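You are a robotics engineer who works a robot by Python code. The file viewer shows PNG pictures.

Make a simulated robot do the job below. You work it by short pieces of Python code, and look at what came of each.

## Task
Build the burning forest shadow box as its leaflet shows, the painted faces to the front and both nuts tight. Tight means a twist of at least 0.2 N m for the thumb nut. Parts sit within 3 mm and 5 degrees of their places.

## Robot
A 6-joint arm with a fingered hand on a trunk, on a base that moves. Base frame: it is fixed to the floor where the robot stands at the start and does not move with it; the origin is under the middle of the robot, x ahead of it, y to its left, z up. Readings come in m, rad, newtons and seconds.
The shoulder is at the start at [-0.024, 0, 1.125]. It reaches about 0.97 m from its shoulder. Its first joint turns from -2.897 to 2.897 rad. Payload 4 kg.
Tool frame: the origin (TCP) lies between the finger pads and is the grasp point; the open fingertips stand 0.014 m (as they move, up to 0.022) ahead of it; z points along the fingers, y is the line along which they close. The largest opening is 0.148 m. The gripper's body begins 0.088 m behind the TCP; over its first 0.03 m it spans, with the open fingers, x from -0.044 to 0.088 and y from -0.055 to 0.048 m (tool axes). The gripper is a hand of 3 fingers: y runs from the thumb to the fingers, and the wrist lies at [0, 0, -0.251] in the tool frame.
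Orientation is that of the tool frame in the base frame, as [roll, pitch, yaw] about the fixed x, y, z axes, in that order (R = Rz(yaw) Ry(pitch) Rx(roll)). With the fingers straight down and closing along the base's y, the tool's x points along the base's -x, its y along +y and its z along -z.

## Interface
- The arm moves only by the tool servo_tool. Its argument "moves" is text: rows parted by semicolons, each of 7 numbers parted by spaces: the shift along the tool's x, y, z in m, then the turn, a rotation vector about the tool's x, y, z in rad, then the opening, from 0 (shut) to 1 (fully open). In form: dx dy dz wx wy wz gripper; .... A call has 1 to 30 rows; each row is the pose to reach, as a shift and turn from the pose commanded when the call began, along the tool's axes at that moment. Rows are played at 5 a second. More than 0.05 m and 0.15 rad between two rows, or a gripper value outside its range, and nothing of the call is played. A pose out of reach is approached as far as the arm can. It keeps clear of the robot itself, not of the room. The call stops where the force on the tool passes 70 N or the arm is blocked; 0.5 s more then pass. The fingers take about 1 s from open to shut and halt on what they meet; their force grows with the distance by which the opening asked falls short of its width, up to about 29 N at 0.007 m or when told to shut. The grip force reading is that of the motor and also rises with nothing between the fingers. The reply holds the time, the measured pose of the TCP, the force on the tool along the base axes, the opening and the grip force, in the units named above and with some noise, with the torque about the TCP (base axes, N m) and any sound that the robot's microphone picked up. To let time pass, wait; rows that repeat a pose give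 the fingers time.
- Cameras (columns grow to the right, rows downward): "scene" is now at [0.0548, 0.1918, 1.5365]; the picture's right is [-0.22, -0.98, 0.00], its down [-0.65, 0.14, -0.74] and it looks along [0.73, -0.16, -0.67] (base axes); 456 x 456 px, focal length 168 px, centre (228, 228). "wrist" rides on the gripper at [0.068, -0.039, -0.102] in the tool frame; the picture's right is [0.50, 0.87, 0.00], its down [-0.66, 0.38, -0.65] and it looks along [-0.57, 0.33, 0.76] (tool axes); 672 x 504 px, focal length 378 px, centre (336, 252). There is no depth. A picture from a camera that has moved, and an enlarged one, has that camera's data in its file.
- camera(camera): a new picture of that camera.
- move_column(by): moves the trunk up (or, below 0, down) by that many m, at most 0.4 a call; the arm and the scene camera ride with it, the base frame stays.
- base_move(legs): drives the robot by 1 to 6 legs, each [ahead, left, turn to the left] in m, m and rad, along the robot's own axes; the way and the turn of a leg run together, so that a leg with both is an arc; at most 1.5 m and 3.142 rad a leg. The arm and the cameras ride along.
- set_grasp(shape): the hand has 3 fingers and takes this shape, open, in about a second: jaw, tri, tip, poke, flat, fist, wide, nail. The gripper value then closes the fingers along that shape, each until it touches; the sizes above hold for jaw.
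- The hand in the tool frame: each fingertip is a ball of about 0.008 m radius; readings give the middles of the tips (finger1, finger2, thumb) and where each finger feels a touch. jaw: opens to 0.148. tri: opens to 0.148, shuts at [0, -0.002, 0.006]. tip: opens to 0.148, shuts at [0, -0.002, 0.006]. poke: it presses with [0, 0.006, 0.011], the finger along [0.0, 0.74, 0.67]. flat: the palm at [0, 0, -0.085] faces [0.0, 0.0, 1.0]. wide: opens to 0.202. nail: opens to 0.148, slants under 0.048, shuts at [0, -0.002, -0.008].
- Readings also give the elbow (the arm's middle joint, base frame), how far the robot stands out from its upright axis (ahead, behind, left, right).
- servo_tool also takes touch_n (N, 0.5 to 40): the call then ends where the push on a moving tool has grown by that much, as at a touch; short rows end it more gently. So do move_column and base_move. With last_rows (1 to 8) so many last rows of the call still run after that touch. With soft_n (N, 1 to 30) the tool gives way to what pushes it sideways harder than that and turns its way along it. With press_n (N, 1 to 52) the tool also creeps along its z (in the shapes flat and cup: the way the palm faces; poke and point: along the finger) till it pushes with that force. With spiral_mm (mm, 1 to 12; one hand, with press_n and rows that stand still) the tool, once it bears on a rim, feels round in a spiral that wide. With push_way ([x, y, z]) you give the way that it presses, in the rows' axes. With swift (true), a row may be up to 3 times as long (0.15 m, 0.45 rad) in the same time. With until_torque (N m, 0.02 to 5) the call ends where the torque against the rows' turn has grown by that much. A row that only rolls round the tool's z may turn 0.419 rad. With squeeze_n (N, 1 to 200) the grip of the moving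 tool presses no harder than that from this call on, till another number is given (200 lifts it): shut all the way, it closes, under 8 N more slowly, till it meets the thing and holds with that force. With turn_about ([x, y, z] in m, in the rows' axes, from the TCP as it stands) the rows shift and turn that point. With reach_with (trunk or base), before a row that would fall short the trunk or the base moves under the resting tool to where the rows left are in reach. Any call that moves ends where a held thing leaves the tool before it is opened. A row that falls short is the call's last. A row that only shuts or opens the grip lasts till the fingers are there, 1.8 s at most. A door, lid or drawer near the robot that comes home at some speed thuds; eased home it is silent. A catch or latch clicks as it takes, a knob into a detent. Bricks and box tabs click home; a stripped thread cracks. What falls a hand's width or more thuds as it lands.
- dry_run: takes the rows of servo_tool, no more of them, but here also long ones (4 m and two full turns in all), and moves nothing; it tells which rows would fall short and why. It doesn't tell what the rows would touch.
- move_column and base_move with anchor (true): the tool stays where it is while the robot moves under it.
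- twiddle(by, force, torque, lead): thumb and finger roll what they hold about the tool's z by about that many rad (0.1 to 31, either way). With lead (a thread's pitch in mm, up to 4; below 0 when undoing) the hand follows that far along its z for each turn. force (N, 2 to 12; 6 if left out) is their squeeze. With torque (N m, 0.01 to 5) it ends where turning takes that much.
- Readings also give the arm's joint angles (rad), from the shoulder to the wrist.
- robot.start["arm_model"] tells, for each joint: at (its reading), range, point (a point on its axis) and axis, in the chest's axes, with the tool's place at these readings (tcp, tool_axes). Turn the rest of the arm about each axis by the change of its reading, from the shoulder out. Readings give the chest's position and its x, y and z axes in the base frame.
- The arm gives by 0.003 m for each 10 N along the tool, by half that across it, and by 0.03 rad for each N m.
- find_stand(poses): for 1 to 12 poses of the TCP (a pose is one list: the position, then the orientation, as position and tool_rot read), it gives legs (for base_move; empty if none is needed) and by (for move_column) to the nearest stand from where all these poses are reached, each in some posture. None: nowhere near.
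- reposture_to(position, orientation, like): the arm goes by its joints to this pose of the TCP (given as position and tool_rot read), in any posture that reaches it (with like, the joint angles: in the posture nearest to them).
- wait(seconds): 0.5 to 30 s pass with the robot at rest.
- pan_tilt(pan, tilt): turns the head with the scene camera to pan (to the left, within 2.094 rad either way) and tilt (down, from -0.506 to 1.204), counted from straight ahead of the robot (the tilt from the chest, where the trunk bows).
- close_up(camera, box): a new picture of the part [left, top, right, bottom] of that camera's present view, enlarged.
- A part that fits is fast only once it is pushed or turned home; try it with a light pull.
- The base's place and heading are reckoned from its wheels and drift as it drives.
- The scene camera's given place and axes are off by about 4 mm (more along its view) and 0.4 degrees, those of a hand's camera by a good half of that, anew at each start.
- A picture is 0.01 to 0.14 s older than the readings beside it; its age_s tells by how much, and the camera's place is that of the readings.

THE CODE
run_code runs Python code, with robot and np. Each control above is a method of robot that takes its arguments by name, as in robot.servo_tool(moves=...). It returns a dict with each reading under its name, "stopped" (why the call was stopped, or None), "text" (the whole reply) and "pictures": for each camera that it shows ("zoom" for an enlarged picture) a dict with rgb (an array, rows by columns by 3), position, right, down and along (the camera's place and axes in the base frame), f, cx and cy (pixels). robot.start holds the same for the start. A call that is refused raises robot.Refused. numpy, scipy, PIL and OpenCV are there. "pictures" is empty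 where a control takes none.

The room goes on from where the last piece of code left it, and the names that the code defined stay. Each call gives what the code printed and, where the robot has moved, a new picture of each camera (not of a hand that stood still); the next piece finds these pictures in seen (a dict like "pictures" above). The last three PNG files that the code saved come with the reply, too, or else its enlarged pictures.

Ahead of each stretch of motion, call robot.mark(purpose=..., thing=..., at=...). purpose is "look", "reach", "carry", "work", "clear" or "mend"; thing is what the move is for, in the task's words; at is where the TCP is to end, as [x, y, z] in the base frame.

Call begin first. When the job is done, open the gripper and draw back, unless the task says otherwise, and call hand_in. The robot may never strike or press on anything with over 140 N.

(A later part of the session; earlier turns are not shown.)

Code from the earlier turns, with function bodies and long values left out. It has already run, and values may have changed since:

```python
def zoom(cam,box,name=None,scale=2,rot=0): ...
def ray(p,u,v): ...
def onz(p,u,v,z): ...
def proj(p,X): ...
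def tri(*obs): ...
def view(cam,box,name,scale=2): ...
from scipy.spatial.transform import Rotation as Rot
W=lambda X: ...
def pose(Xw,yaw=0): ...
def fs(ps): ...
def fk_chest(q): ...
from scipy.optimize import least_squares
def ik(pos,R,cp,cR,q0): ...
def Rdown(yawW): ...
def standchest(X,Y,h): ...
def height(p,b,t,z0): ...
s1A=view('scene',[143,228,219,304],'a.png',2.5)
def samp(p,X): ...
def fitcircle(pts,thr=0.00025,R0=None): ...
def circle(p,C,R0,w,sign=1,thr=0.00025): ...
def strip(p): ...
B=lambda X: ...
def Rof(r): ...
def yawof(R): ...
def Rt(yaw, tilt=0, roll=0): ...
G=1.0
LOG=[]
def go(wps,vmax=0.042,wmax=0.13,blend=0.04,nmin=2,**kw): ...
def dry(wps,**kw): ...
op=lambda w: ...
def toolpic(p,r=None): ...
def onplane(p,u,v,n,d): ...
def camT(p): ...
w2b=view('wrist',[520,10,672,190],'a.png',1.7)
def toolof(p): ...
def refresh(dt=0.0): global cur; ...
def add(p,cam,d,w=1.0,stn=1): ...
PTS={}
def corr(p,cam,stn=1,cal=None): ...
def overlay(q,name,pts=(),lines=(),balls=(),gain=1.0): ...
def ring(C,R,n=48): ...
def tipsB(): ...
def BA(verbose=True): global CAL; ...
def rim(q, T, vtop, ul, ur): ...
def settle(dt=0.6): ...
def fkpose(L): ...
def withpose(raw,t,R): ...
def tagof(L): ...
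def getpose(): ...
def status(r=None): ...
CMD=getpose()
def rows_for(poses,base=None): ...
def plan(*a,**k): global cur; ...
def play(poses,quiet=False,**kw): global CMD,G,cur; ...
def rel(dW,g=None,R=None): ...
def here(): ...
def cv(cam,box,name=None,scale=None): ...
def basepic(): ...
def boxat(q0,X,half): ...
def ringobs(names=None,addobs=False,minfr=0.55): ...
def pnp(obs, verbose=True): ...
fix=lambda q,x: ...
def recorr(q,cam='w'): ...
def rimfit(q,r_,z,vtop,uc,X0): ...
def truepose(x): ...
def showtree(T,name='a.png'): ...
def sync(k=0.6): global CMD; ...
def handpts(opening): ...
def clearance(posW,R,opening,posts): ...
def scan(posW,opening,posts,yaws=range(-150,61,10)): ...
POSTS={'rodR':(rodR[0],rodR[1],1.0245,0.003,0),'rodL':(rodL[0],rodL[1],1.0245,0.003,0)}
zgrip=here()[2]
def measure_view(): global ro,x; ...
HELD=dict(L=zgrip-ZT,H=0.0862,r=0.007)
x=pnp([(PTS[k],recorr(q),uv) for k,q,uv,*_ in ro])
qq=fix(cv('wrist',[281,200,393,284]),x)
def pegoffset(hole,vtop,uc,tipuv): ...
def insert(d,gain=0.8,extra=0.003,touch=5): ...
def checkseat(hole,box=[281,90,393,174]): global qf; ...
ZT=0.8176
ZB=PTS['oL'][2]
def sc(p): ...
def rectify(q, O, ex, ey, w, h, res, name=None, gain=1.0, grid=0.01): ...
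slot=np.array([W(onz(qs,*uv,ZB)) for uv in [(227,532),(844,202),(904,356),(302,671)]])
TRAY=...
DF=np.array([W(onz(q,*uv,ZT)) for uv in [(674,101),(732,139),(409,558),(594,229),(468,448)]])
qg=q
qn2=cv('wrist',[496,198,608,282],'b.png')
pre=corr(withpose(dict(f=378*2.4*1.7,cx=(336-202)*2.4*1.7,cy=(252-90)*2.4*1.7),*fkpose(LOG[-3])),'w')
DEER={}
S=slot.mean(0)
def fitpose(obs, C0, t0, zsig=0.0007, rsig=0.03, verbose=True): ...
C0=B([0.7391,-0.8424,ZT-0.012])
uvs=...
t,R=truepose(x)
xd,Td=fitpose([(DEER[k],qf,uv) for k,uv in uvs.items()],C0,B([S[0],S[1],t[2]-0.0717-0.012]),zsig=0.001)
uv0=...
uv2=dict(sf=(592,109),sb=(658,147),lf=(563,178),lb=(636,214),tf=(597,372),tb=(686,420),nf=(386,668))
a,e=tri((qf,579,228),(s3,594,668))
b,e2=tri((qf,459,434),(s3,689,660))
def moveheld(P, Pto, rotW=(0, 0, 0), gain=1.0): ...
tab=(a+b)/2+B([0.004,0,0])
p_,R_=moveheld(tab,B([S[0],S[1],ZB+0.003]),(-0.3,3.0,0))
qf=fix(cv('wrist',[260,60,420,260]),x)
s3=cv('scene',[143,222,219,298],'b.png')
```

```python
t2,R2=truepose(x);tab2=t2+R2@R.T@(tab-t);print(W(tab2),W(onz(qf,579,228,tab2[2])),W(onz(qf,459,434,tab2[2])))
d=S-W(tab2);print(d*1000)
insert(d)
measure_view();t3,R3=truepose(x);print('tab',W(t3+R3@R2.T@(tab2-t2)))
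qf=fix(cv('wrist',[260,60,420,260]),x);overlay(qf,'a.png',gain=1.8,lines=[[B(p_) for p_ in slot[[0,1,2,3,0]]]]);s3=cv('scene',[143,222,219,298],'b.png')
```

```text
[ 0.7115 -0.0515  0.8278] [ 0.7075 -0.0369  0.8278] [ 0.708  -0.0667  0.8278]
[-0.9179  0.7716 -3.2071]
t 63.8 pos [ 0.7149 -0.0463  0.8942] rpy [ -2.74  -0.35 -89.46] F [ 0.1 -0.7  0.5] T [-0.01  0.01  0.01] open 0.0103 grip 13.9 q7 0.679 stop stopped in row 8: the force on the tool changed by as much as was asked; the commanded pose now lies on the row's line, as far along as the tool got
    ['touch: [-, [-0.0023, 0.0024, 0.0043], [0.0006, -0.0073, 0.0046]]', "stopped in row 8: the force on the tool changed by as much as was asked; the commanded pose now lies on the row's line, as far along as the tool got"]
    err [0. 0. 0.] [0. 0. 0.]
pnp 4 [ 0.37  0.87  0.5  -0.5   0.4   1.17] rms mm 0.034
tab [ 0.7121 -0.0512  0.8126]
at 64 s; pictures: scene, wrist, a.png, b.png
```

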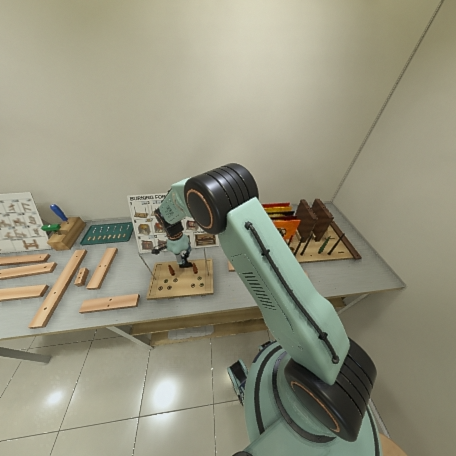

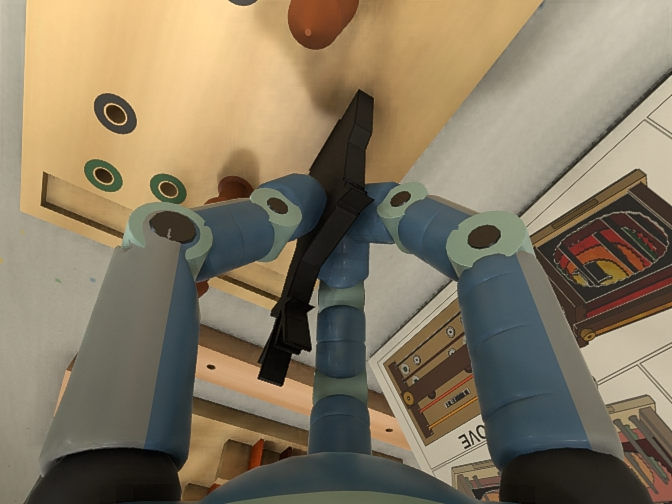

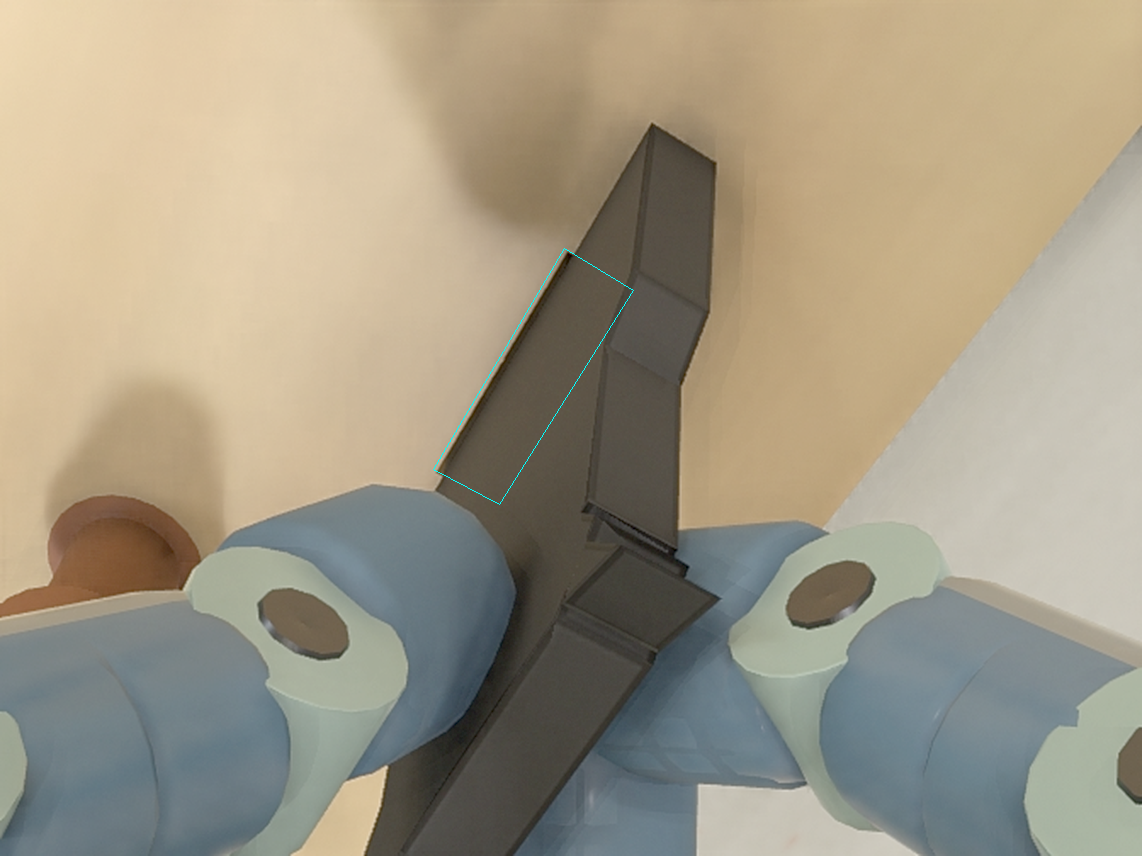

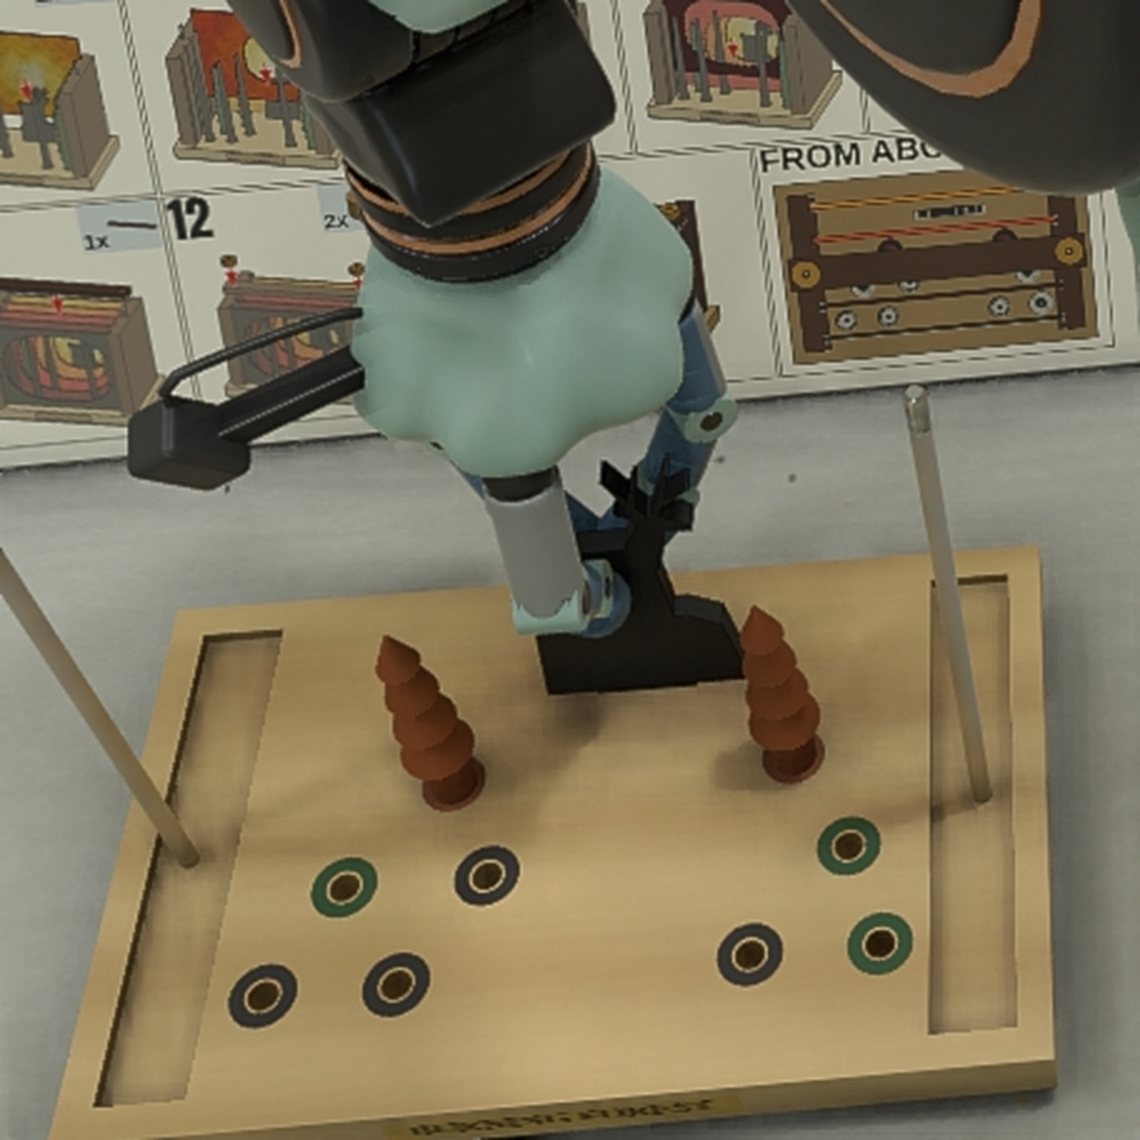

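```python
rodL=W(onz(sc(s1A),191,772,ZB-0.005));print(rodL,W(onz(sc(s1A),983,709,ZB-0.005)),W(PTS['rodRt']))
POSTS['rodL']=(rodL[0],rodL[1],1.0245,0.003,0)
def post(k): 
    h=W(PTS[k]);return {'o':(h[0],h[1],ZB+0.085,0.006,0.08),'g':(h[0],h[1],ZB+0.135,0.005,0.06),'k':(h[0],h[1],ZB+0.158,0.003,0.035)}[k[0]]
PP=dict(POSTS,oL=post('oL'),oR=post('oR'))
for k in ['gML','gMR','kM','gF','kF3','kF2','kF1']:
    print(k);scan([*W(PTS[k])[:2],ZB+(0.135-0.014 if k[0]=='g' else 0.158-0.012)],0.022,PP,range(-120,61,10));PP[k]=post(k)
TT=dict(TRAY)
for k in ['g1','g2','k1','g3','k2','k3','k4']:
    t_=TT.pop(k);print(k)
    if TT: scan([t_[0],t_[1],t_[2]-0.013],0.026,TT,range(-60,1,10))
qg1=corr(withpose(strip(w2b),*fkpose(LOG[0])),'w')
for a in [(620,506,630),(545,436,585),(478,375,522),(275,190,348),(259,176,275)]: 
    def f(x):
        uv=proj(qg1,ring([*PTS['g1t'][:2],x[0]],x[1],200));return [uv[:,1].min()-a[0],uv[:,0].min()-a[1]]
    print(least_squares(f,[0.9,0.008],x_scale=.001).x)
print(W(PTS['g1t']))
```

```text
[0.66   0.0828 0.8196] [ 0.6616 -0.1565  0.8196] [ 0.6642 -0.1561  1.0244]
gML
-120:rodL 9 | -110:rodL 9 | -100:rodL 8 | -90:rodL -1 | -80:rodL -10 | -70:rodL -9 | -60:rodL -0 | -50:rodL 8 | -40:rodL 9 | -30:rodL 9 | -20:rodL 9 | -10:rodL 9 | 0:rodL 9 | 10:rodL 9 | 20:rodL 8 | 30:rodL -1 | 40:rodL -10 | 50:rodL -9 | 60:rodL -0 | 
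gMR
-120:rodR 3 | -110:rodR -4 | -100:rodR -10 | -90:rodR -8 | -80:rodR -0 | -70:rodR 6 | -60:rodR 6 | -50:rodR 6 | -40:rodR 6 | -30:rodR 6 | -20:rodR 6 | -10:rodR 6 | 0:rodR 3 | 10:rodR -4 | 20:rodR -10 | 30:rodR -8 | 40:rodR -0 | 50:rodR 6 | 60:rodR 6 | 
kM
-120:gML 22 | -110:gML 18 | -100:gML 14 | -90:gML 11 | -80:gML 8 | -70:gML 6 | -60:gML 5 | -50:gML 6 | -40:gML 8 | -30:gML 11 | -20:gML 14 | -10:gML 18 | 0:gML 22 | 10:gML 18 | 20:gML 14 | 30:gML 11 | 40:gML 8 | 50:gML 6 | 60:gML 5 | 
gF
-120:gMR -8 | -110:gMR -2 | -100:gMR 2 | -90:gMR 7 | -80:rodR 4 | -70:rodR -4 | -60:rodR -9 | -50:rodR -2 | -40:gMR 0 | -30:gMR -5 | -20:gMR -10 | -10:gMR -10 | 0:gMR -8 | 10:gMR -2 | 20:gMR 2 | 30:gMR 7 | 40:rodR 4 | 50:rodR -4 | 60:rodR -9 | 
kF3
-120:gF 1 | -110:gF 2 | -100:gF 4 | -90:gF 7 | -80:gMR 6 | -70:gMR 6 | -60:gMR 6 | -50:gMR 8 | -40:gF 11 | -30:gF 8 | -20:gF 5 | -10:gF 2 | 0:gF 1 | 10:gF 2 | 20:gF 4 | 30:gF 7 | 40:gMR 6 | 50:gMR 6 | 60:gMR 6 | 
kF2
-120:gML 1 | -110:gML 2 | -100:gML 4 | -90:kM 4 | -80:kM -1 | -70:kM -6 | -60:kM -6 | -50:kM -3 | -40:kM 3 | -30:gML 8 | -20:gML 5 | -10:gML 2 | 0:gML 1 | 10:gML 2 | 20:gML 4 | 30:kM 4 | 40:kM -1 | 50:kM -6 | 60:kM -6 | 
kF1
-120:rodL -8 | -110:rodL -7 | -100:kF2 0 | -90:kF2 6 | -80:gML 4 | -70:gML 1 | -60:gML 0 | -50:gML 1 | -40:gML 3 | -30:gML 6 | -20:kF2 1 | -10:kF2 -5 | 0:rodL -8 | 10:rodL -7 | 20:kF2 0 | 30:kF2 6 | 40:gML 4 | 50:gML 1 | 60:gML 0 | 
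g1
-60:g2 19 | -50:g2 23 | -40:g2 21 | -30:g2 16 | -20:g2 10 | -10:g2 3 | 0:g2 -3 | 
g2
-60:k1 67 | -50:k1 62 | -40:k1 53 | -30:k1 44 | -20:k1 37 | -10:k1 31 | 0:k1 29 | 
k1
-60:k2 21 | -50:k2 14 | -40:k2 8 | -30:k2 2 | -20:k2 -3 | -10:k2 -3 | 0:k2 2 | 
g3
-60:k4 22 | -50:k4 16 | -40:k4 8 | -30:k4 1 | -20:k4 -8 | -10:k4 -11 | 0:k4 -3 | 
k2
-60:k3 21 | -50:k3 26 | -40:k3 26 | -30:k3 21 | -20:k3 15 | -10:k3 9 | 0:k3 3 | 
k3
-60:k4 110 | -50:k4 101 | -40:k4 93 | -30:k4 86 | -20:k4 82 | -10:k4 79 | 0:k4 78 | 
k4
[0.9365 0.0062]
[0.9228 0.008 ]
[0.9074 0.009 ]
[0.8771 0.0212]
[0.8759 0.0226]
[ 0.7287 -0.3985  0.951 ]
at 64 s; pictures: none, as the robot has not moved
```

```python
POSTS['rodL']=(0.6625,0.0835,1.0245,0.003,0)
GZ={'g':0.9378,'k':0.9630}
def tcpfor(T,yaw):
    o=Rot.from_euler('z',np.radians(yaw+30)).as_matrix()@np.array([0.0005,0.0005,0]);return np.array(T)-o
def release(thing,w=0.022):
    h0=W(CMD[0]);robot.mark(purpose='clear',thing=thing,at=list(B([h0[0],h0[1],1.05])))
    play([rel([0,0,0.0008],op(w))],quiet=True)
def topick(name,thing,yaw):
    T=tcpfor(W(PTS[name+'t']),yaw);z=GZ[name[0]];h0=W(CMD[0])
    robot.mark(purpose='reach',thing=thing,at=list(B([T[0],T[1],z])))
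    go([([h0[0],h0[1],1.055],CMD[1],G),([0.5*(h0[0]+T[0]),-0.25,1.065],None,None),([T[0],T[1],1.03],Rt(yaw),op(0.026)),([T[0],T[1],z+0.03],None,None),([T[0],T[1],z],Rt(yaw),op(0.026))],blend=[0.014,0.05,0.025,0.01])
    q=cv('wrist',[250,90,422,290],scale=1.25);overlay(q,'a.png',pts=[PTS[name+'t']],gain=1.7);return q
release('deer',0.028)
q=topick('g1','first green tree',-40)
```

```text
t 68.9 pos [ 0.7286 -0.3995  0.9361] rpy [  0.18   0.26 -39.9 ] F [ 0.1 -0.7  0.4] T [-0.01 -0.02  0.02] open 0.0288 grip 0.1 q7 -0.956 stop None
    err [ 0.5 -0.6 -1.7] [0.18 0.26 0.1 ]
at 69 s; pictures: scene, wrist, a.png
```

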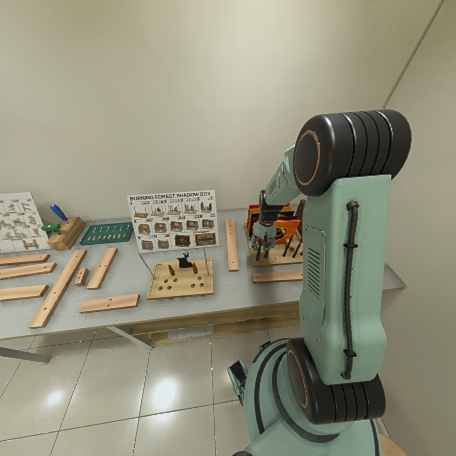

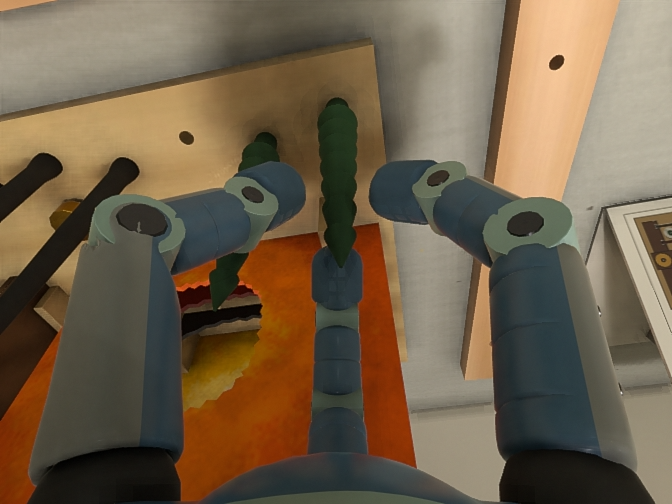

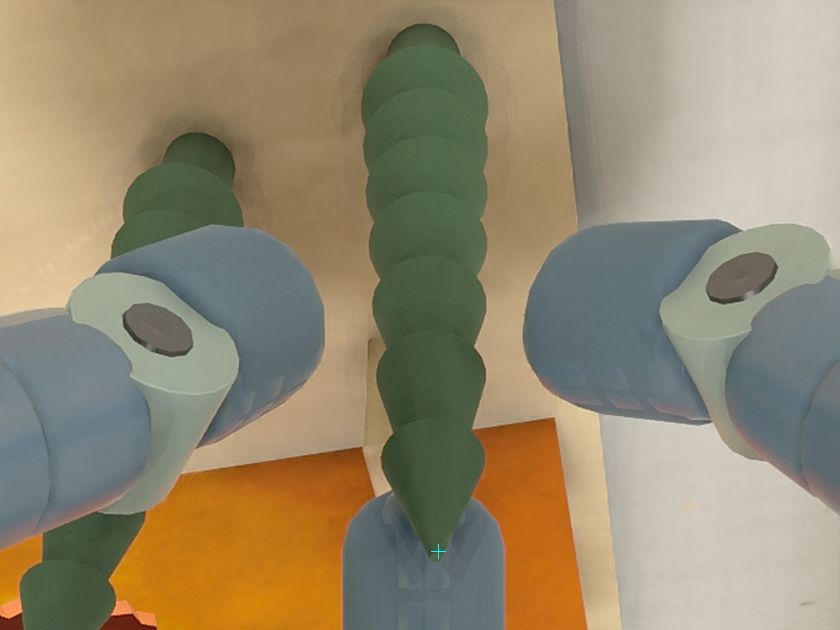

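```python
def grab(name,q,tipuv,sq=14):
    global zgrip,HELD
    tip=W(onz(q,*tipuv,PTS[name+'t'][2]));yaw=yawof(CMD[1])[2]
    d=tcpfor(tip,yaw)-here();d[2]=(GZ[name[0]]-here()[2])*0.6;d[:2]*=0.7;print('centre by',(d*1000).round(1))
    play([rel(d,op(0.018)),rel(d,0)],squeeze_n=sq);zgrip=here()[2]
    HELD=dict(L=zgrip-ZT,H=PTS[name+'t'][2]-ZT,r={'g':0.007,'k':0.0085}[name[0]]);print(HELD)
def carry(hole,thing,yaw,via=None):
    global qf,qq
    H=W(PTS[hole]);h0=W(CMD[0]);zs=H[2]+HELD['L']+0.012+0.006;T=tcpfor(H,yaw);zc=0.99+HELD['L']+0.016
    robot.mark(purpose='carry',thing=thing,at=list(B([H[0],H[1],H[2]+HELD['L']])))
    ps=plan([([h0[0],h0[1],h0[2]+0.03],CMD[1],None)]+(via or [([h0[0],h0[1],zc],CMD[1],None),([0.62,-0.2,zc+0.005],None,None)])+[([T[0],T[1],zc],Rt(yaw),None),([T[0],T[1],zs+0.02],None,None),([T[0],T[1],zs],Rt(yaw),None)],blend=[0.01]+[0.03]*(len(via) if via else 2)+[0.015,0.01])
    ps=[rel([0,0,0.004]),rel([0,0,0.010])]+[p for p in ps if p[0][2]>h0[2]+0.016 or np.linalg.norm(p[0][:2]-CMD[0][:2])>0.05]
    play(ps);measure_view();show_peg(hole)
def show_peg(hole):
    global qf,qq
    qf=fix(cv('wrist',[281,60,393,144],scale=1.25),x);overlay(qf,'a.png',gain=1.7,lines=[ring(PTS[hole],0.0045)])
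    qq=fix(cv('wrist',[281,215,393,299],scale=0.75),x);overlay(qq,'b.png',gain=1.8)
grab('g1',q,(436,557))
carry('gML','first green tree',-30,via=[([0.728,-0.399,1.02],CMD[1],None),([0.64,-0.27,1.10],None,None),([0.61,-0.12,1.11],None,None)])
```

```text
centre by [0.1 0.1 1. ]
t 70.3 pos [ 0.7285 -0.3994  0.9379] rpy [  0.23   0.22 -39.94] F [ 0.2 -0.5  0.2] T [-0.03 -0.02 -0.01] open 0.0117 grip 14.2 q7 -0.955 stop None
    ['touch: [[0.0053, 0.0016, 0.0054], [-0.006, 0.003, 0.0049], [0.0002, -0.0058, 0.0049]]']
    err [ 0.4 -0.6 -1. ] [0.23 0.22 0.06]
{'L': np.float64(0.12027313679068619), 'H': np.float64(0.1334218703636716), 'r': 0.007}
t 74.9 pos [0.6456 0.0326 0.9625] rpy [ -0.15   0.17 -29.98] F [ 0.3 -0.4 -0.4] T [-0.01 -0.02 -0.03] open 0.0116 grip 14.3 q7 -0.122 stop None
    ['touch: [[0.0041, 0.0021, 0.005], [-0.0061, 0.0027, 0.0049], [0.0003, -0.0058, 0.0053]]']
    err [-0.3 -0.3 -0.4] [-0.15  0.17  0.02]
pnp 9 [-0.62 -0.64  0.05  0.93 -0.49 -1.43] rms mm 0.022
at 75 s; pictures: scene, wrist, a.png, b.png
```

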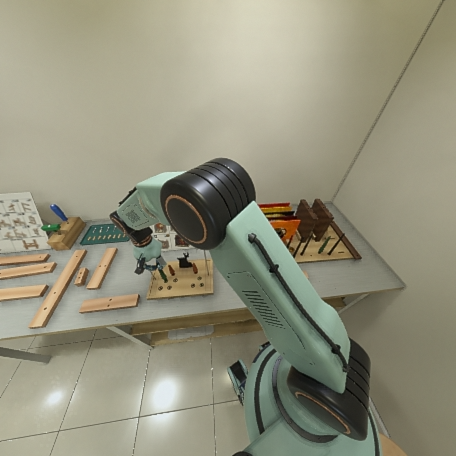

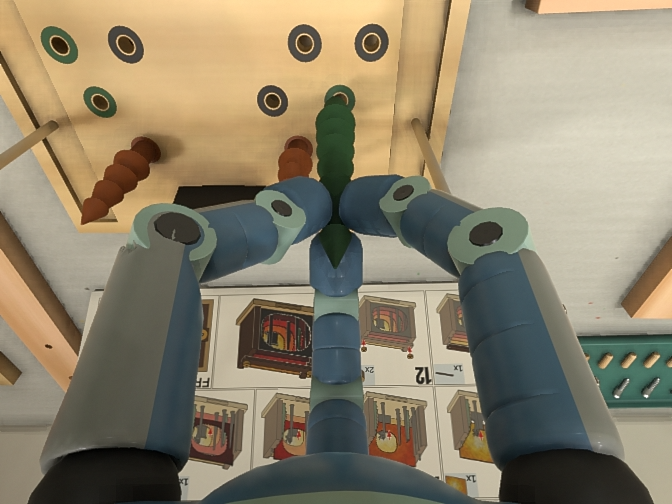

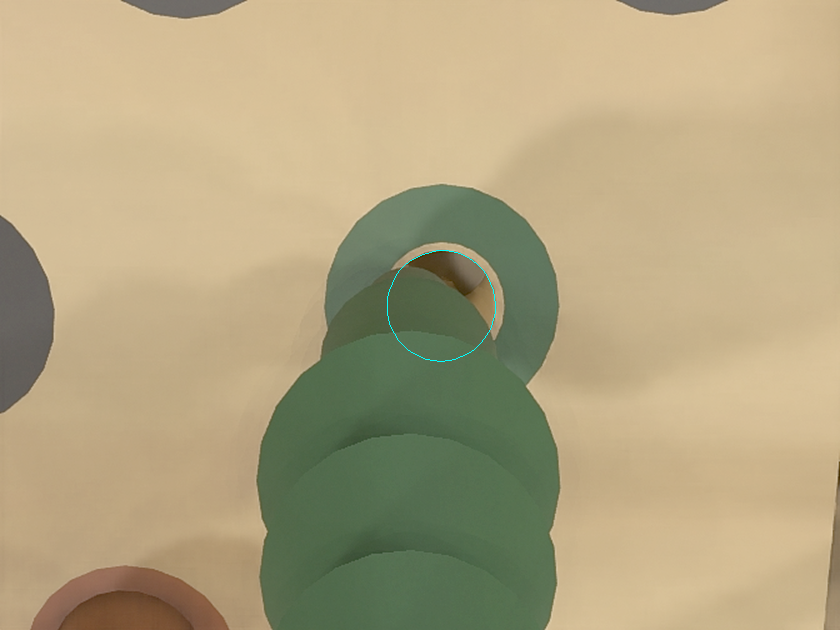

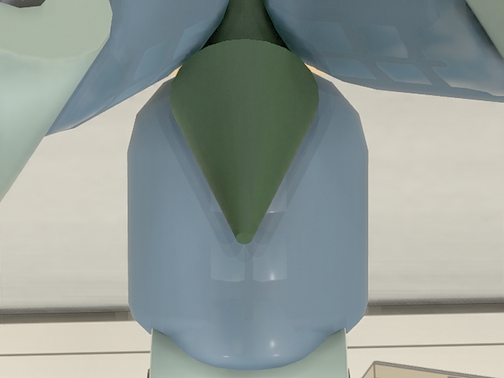

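```python
def checkseat(hole,box=[281,60,393,144]):
    global qf
    measure_view();t,R=truepose(x);s=(t[2]-HELD['L']-PTS[hole][2])*1000;print('shoulder above plate mm',round(s,1))
    qf=fix(cv('wrist',box,scale=0.8),x);overlay(qf,'c.png',gain=1.5,lines=[ring(PTS[hole],HELD['r'])]);return s
HELD['r']=0.0068
d,ax=pegoffset('gML',267,409,(244,238))
insert(d);s=checkseat('gML')
if abs(s)<2:
    release('first green tree');q=topick('g2','second green tree',-40)
```

```text
width 174.1 axis deg [-1.51 -0.05] peg->hole mm [ 2.4   2.71 -5.04]
t 76.6 pos [0.6464 0.0353 0.9449] rpy [ -0.18   0.16 -29.92] F [-1.1 -0.4  1.7] T [-0.04  0.02 -0.02] open 0.0116 grip 13.7 q7 -0.12 stop None
    ['touch: [[0.0037, 0.001, 0.0054], [-0.0065, 0.0029, 0.0045], [0.0001, -0.0063, 0.0052]]']
    err [-1.4  0.2  2. ] [-0.18  0.16  0.08]
pnp 9 [-0.37 -0.25  0.66  0.21  0.04  0.08] rms mm 0.023
shoulder above plate mm -0.8
t 82.0 pos [ 0.738  -0.4444  0.936 ] rpy [ -0.1    0.11 -39.83] F [0.9 0.9 0.4] T [ 0.01 -0.    0.02] open 0.0241 grip 0.0 q7 -1.058 stop None
    err [ 0.3 -0.3 -1.8] [-0.1   0.11  0.17]
at 82 s; pictures: scene, wrist, c.png, a.png
```

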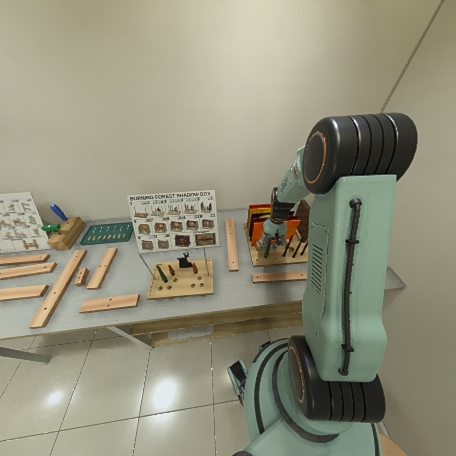

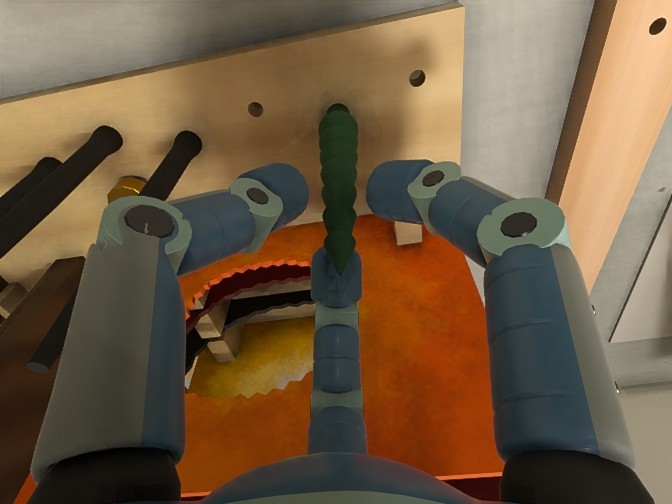

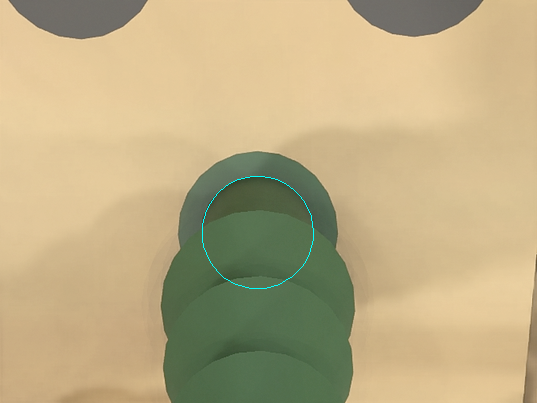

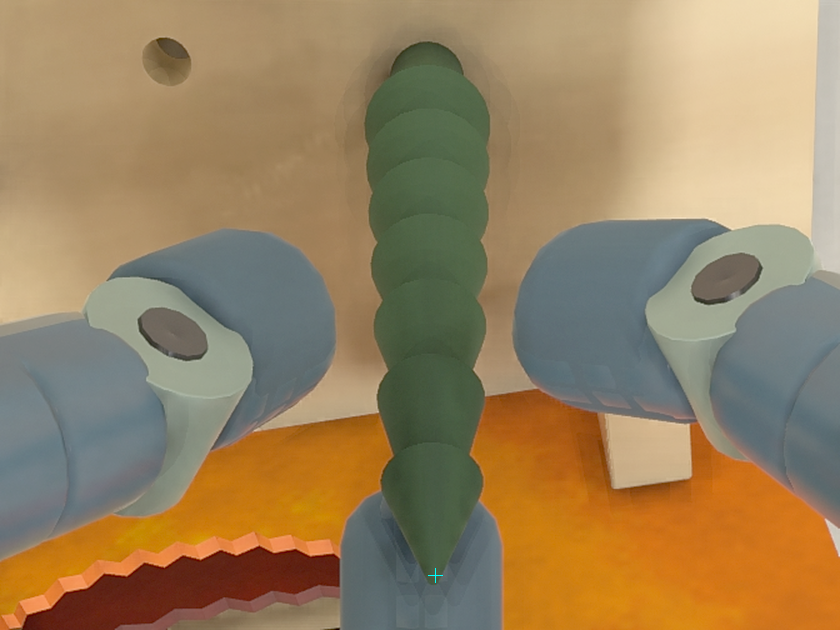

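```python
for k in('g2t','g3t'): PTS[k][2]=0.9512
grab('g2',q,(432,580));HELD['r']=0.0068
h0=W(CMD[0])
carry('gMR','second green tree',-40,via=[([h0[0],h0[1],1.02],CMD[1],None),([0.65,-0.28,1.10],None,None),([0.62,-0.16,1.125],None,None)])
```

```text
centre by [ 2.1 -0.4  1.1]
t 83.5 pos [ 0.7405 -0.4468  0.9372] rpy [ -0.15   0.07 -39.89] F [ 0.6 -0.5 -0.9] T [-0.02 -0.01  0.  ] open 0.0079 grip 13.9 q7 -1.059 stop None
    ['touch: [[0.0054, 0.0024, 0.0057], [-0.0058, 0.0024, 0.0055], [-0.0004, -0.0071, 0.0065]]']
    err [ 0.7 -2.3 -1.7] [-0.15  0.07  0.11]
{'L': np.float64(0.11955538260813559), 'H': np.float64(0.13360000000000005), 'r': 0.007}
t 87.7 pos [ 0.6475 -0.1182  0.9624] rpy [ -0.13   0.08 -39.95] F [ 0.2 -0.1 -1.4] T [ 0.02  0.03 -0.01] open 0.0078 grip 14.4 q7 -0.171 stop None
    ['touch: [[0.0046, 0.0019, 0.0064], [-0.006, 0.0027, 0.0063], [0.0003, -0.0064, 0.0063]]']
    err [ 0.4 -1.3  0.2] [-0.13  0.08  0.05]
pnp 7 [-0.44 -0.59  0.7   0.63 -0.28 -0.91] rms mm 0.019
at 88 s; pictures: scene, wrist, a.png, b.png
```

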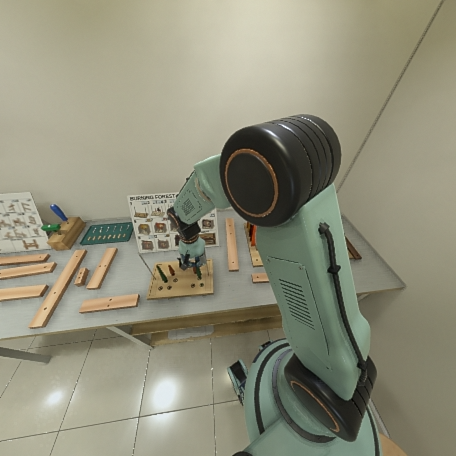

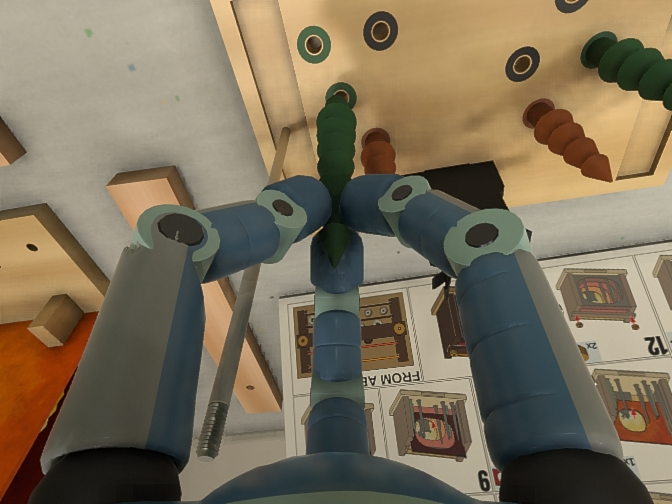

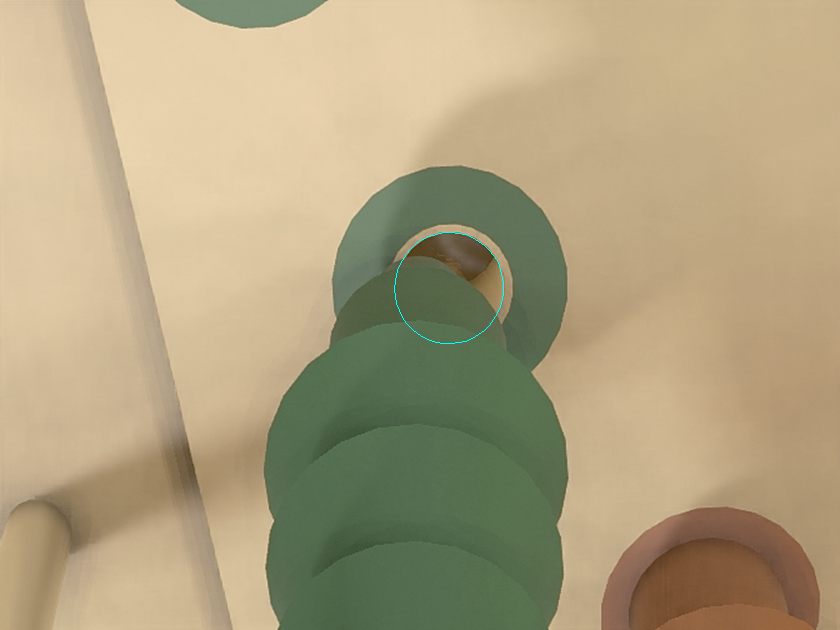

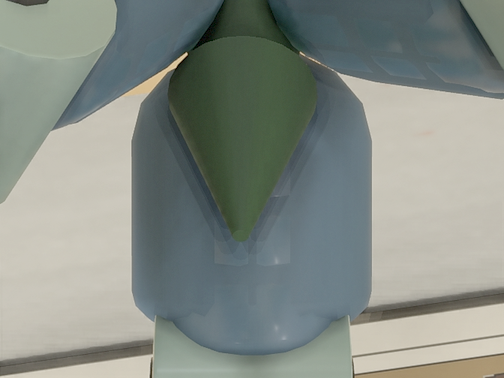

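```python
qrod=fix(cv('wrist',[150,400,262,484],'b.png',scale=1),x);print('rod base',W(onz(qf,36,534,ZB-0.0055)));qrodbase=qf
d,ax=pegoffset('gMR',259,418,(240,235))
insert(d);s=checkseat('gMR')
for k in('k1t','k2t','k3t','k4t'): PTS[k][2]=0.9756
if abs(s)<2:
    release('second green tree');q=topick('k1','first black trunk',-55)
```

```text
rod base [ 0.6643 -0.1567  0.8191]
width 175.0 axis deg [-1.2   0.59] peg->hole mm [ 1.99  2.26 -5.19]
t 90.0 pos [ 0.6495 -0.1161  0.9444] rpy [ -0.07   0.01 -39.88] F [-0.7 -0.6  0.6] T [ 0.05 -0.02 -0.01] open 0.0079 grip 13.9 q7 -0.168 stop stopped in row 8: the force on the tool changed by as much as was asked; the commanded pose now lies on the row's line, as far along as the tool got
    ['touch: [[0.0055, 0.0021, 0.0055], [-0.0062, 0.0029, 0.0067], [-0.0001, -0.006, 0.0061]]', "stopped in row 8: the force on the tool changed by as much as was asked; the commanded pose now lies on the row's line, as far along as the tool got"]
    err [0. 0. 0.] [0. 0. 0.]
pnp 7 [-0.11 -0.2   0.32  0.52 -0.61  0.6 ] rms mm 0.033
shoulder above plate mm -0.2
t 94.9 pos [ 0.7393 -0.5394  0.9604] rpy [ -0.29   0.16 -55.19] F [ 0.5 -1.1 -0.6] T [-0.01 -0.01  0.  ] open 0.0271 grip 0.0 q7 -1.002 stop None
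    err [-1.9 -0.  -2.6] [-0.29  0.16 -0.19]
at 95 s; pictures: scene, wrist, b.png, c.png, a.png
```

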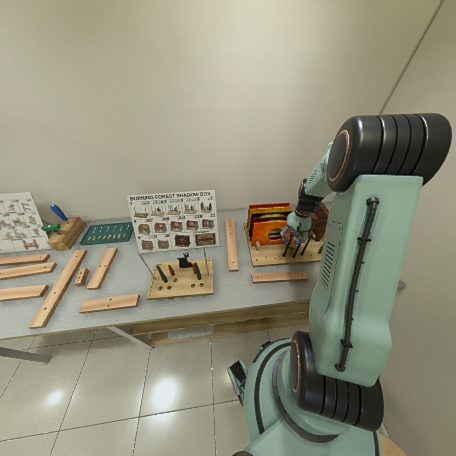

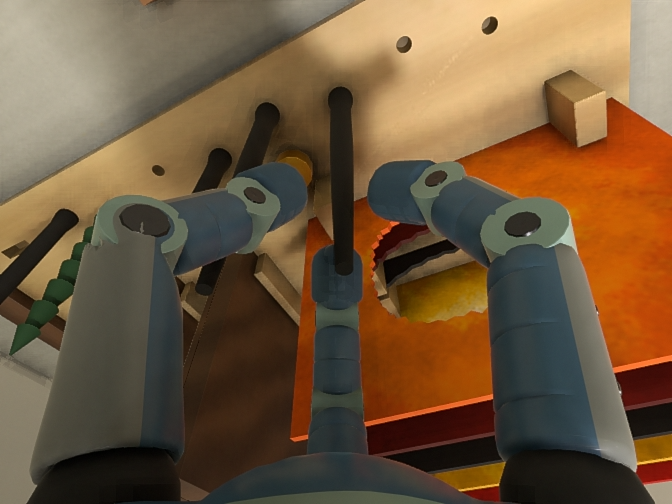

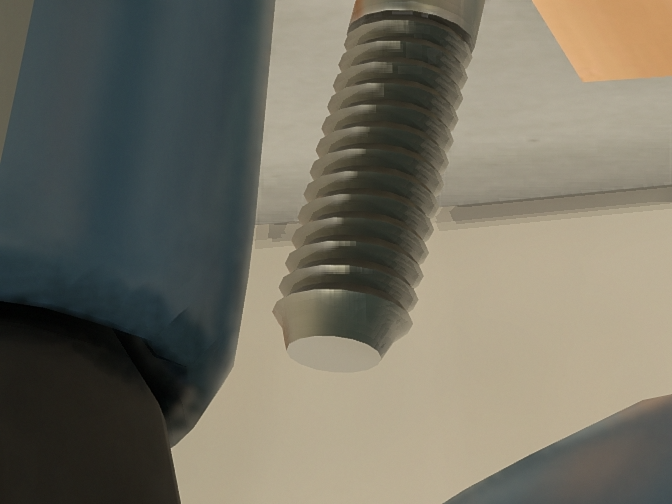

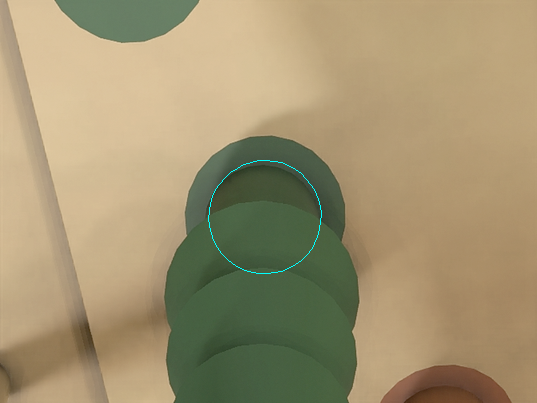

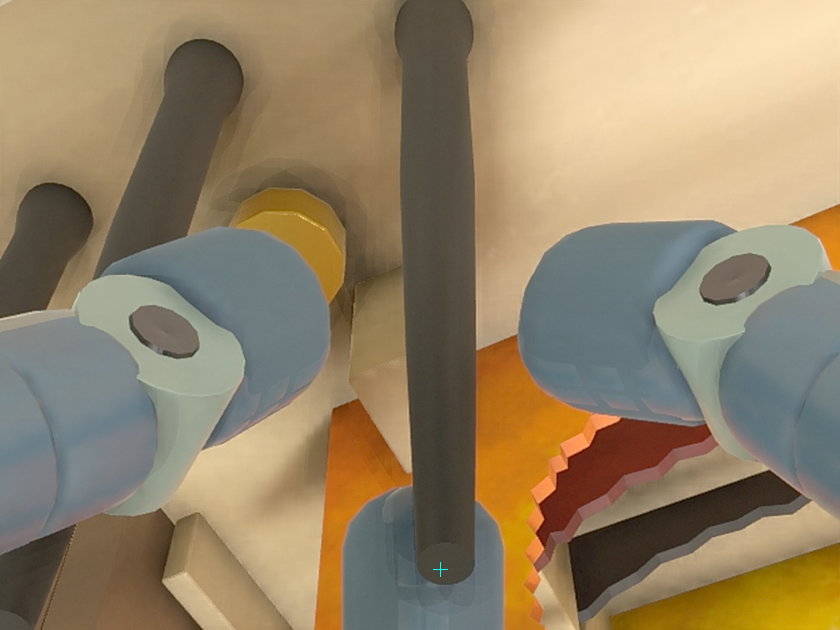

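```python
add(strip(qrod['raw']),'w',dict(rodRt=(334,354)),0.1)
GZ['k']=0.9615
grab('k1',q,(447,563));HELD['r']=0.008
h0=W(CMD[0])
carry('kM','first black trunk',-20,via=[([h0[0],h0[1],1.03],CMD[1],None),([0.66,-0.33,1.13],None,None),([0.615,-0.17,1.15],None,None)])
```

```text
centre by [0.9 0.7 0.7]
t 96.6 pos [ 0.7403 -0.5385  0.9618] rpy [ -0.21   0.09 -55.28] F [-0.2 -0.   0.3] T [ 0.   -0.02  0.02] open 0.0048 grip 13.2 q7 -0.998 stop None
    ['touch: [[0.0044, 0.0023, 0.0045], [-0.0026, 0.0031, 0.0053], [0.001, -0.0024, 0.0055]]']
    err [-1.8  0.1 -1.9] [-0.21  0.09 -0.28]
{'L': np.float64(0.1442091712086634), 'H': np.float64(0.15800000000000003), 'r': 0.0085}
t 101.6 pos [ 0.6439 -0.0093  0.9868] rpy [  0.13  -0.02 -20.11] F [0.3 0.  0.1] T [ 0.04  0.01 -0.02] open 0.005 grip 14.4 q7 -0.34 stop None
    ['touch: [[0.0028, 0.0029, 0.0055], [-0.004, 0.0024, 0.0052], [0.0003, -0.002, 0.0052]]']
    err [-2.4 -0.2 -0. ] [ 0.13 -0.02 -0.11]
pnp 7 [-0.13  0.05  0.28  0.39 -0.39  0.63] rms mm 0.034
at 102 s; pictures: scene, wrist, a.png, b.png
```

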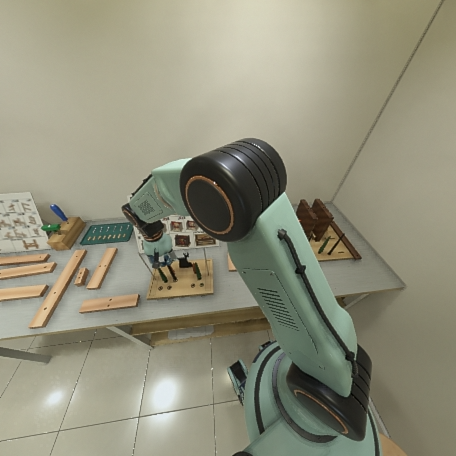

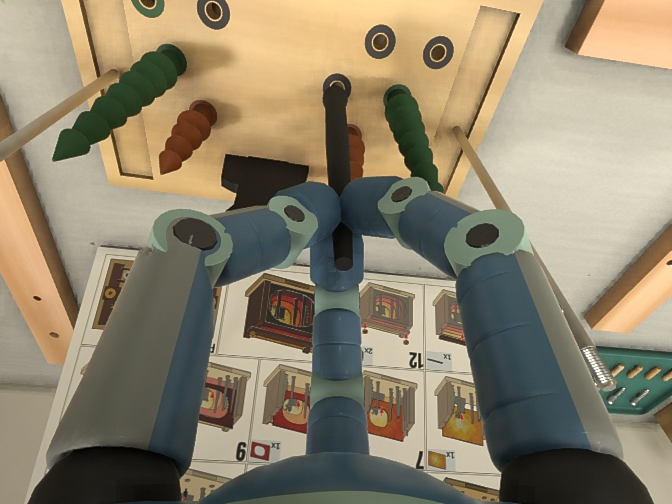

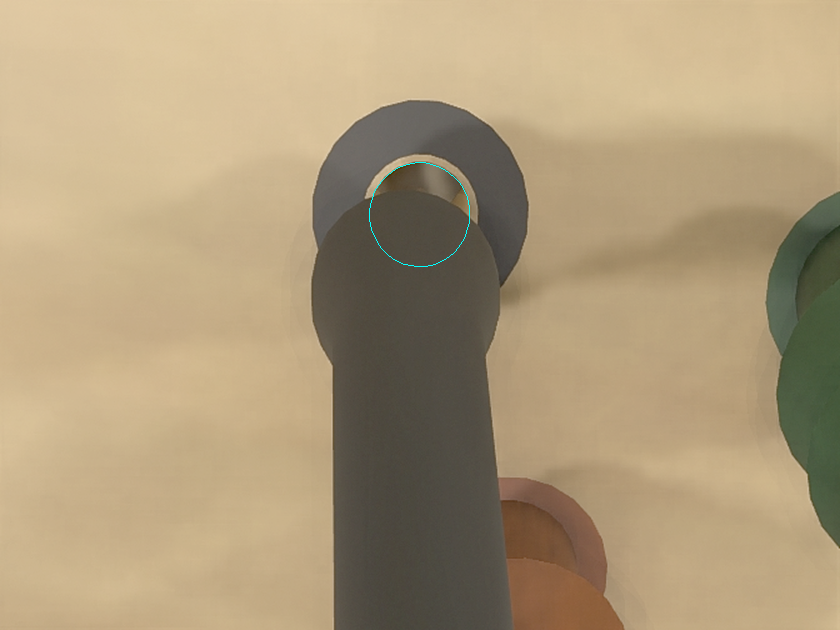

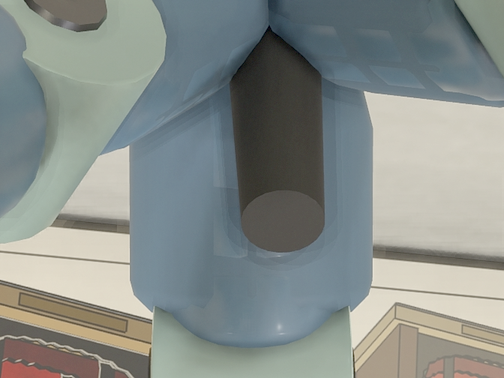

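```python
qrodL=fix(cv('wrist',[548,335,660,419],'b.png',scale=1),x)
d,ax=pegoffset('kM',190,406,(283,222))
insert(d);s=checkseat('kM')
if abs(s)<2:
    release('first black trunk',0.02);q=topick('g3','third green tree',-60)
```

```text
width 187.9 axis deg [ 1.02 -0.76] peg->hole mm [-0.68  1.4  -5.76]
t 103.9 pos [ 0.6447 -0.0081  0.9682] rpy [  0.2   -0.   -20.06] F [-0.3  0.7  0.9] T [-0.01 -0.02 -0.01] open 0.0049 grip 13.6 q7 -0.34 stop stopped in row 8: the force on the tool changed by as much as was asked; the commanded pose now lies on the row's line, as far along as the tool got
    ['touch: [[0.0029, 0.0029, 0.0057], [-0.004, 0.0039, 0.0044], [-0.0001, -0.0023, 0.0048]]', "stopped in row 8: the force on the tool changed by as much as was asked; the commanded pose now lies on the row's line, as far along as the tool got"]
    err [0. 0. 0.] [0. 0. 0.]
pnp 7 [-0.29  0.36  0.02 -0.69 -0.52  1.48] rms mm 0.039
shoulder above plate mm -0.4
t 110.3 pos [ 0.7447 -0.7292  0.937 ] rpy [ -0.07   0.25 -60.29] F [-0.3  0.4 -0.7] T [-0.02  0.03 -0.02] open 0.0266 grip 0.0 q7 -1.241 stop None
    err [ 0.3 -1.1 -0.8] [-0.07  0.25 -0.29]
at 110 s; pictures: scene, wrist, b.png, c.png, a.png
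```

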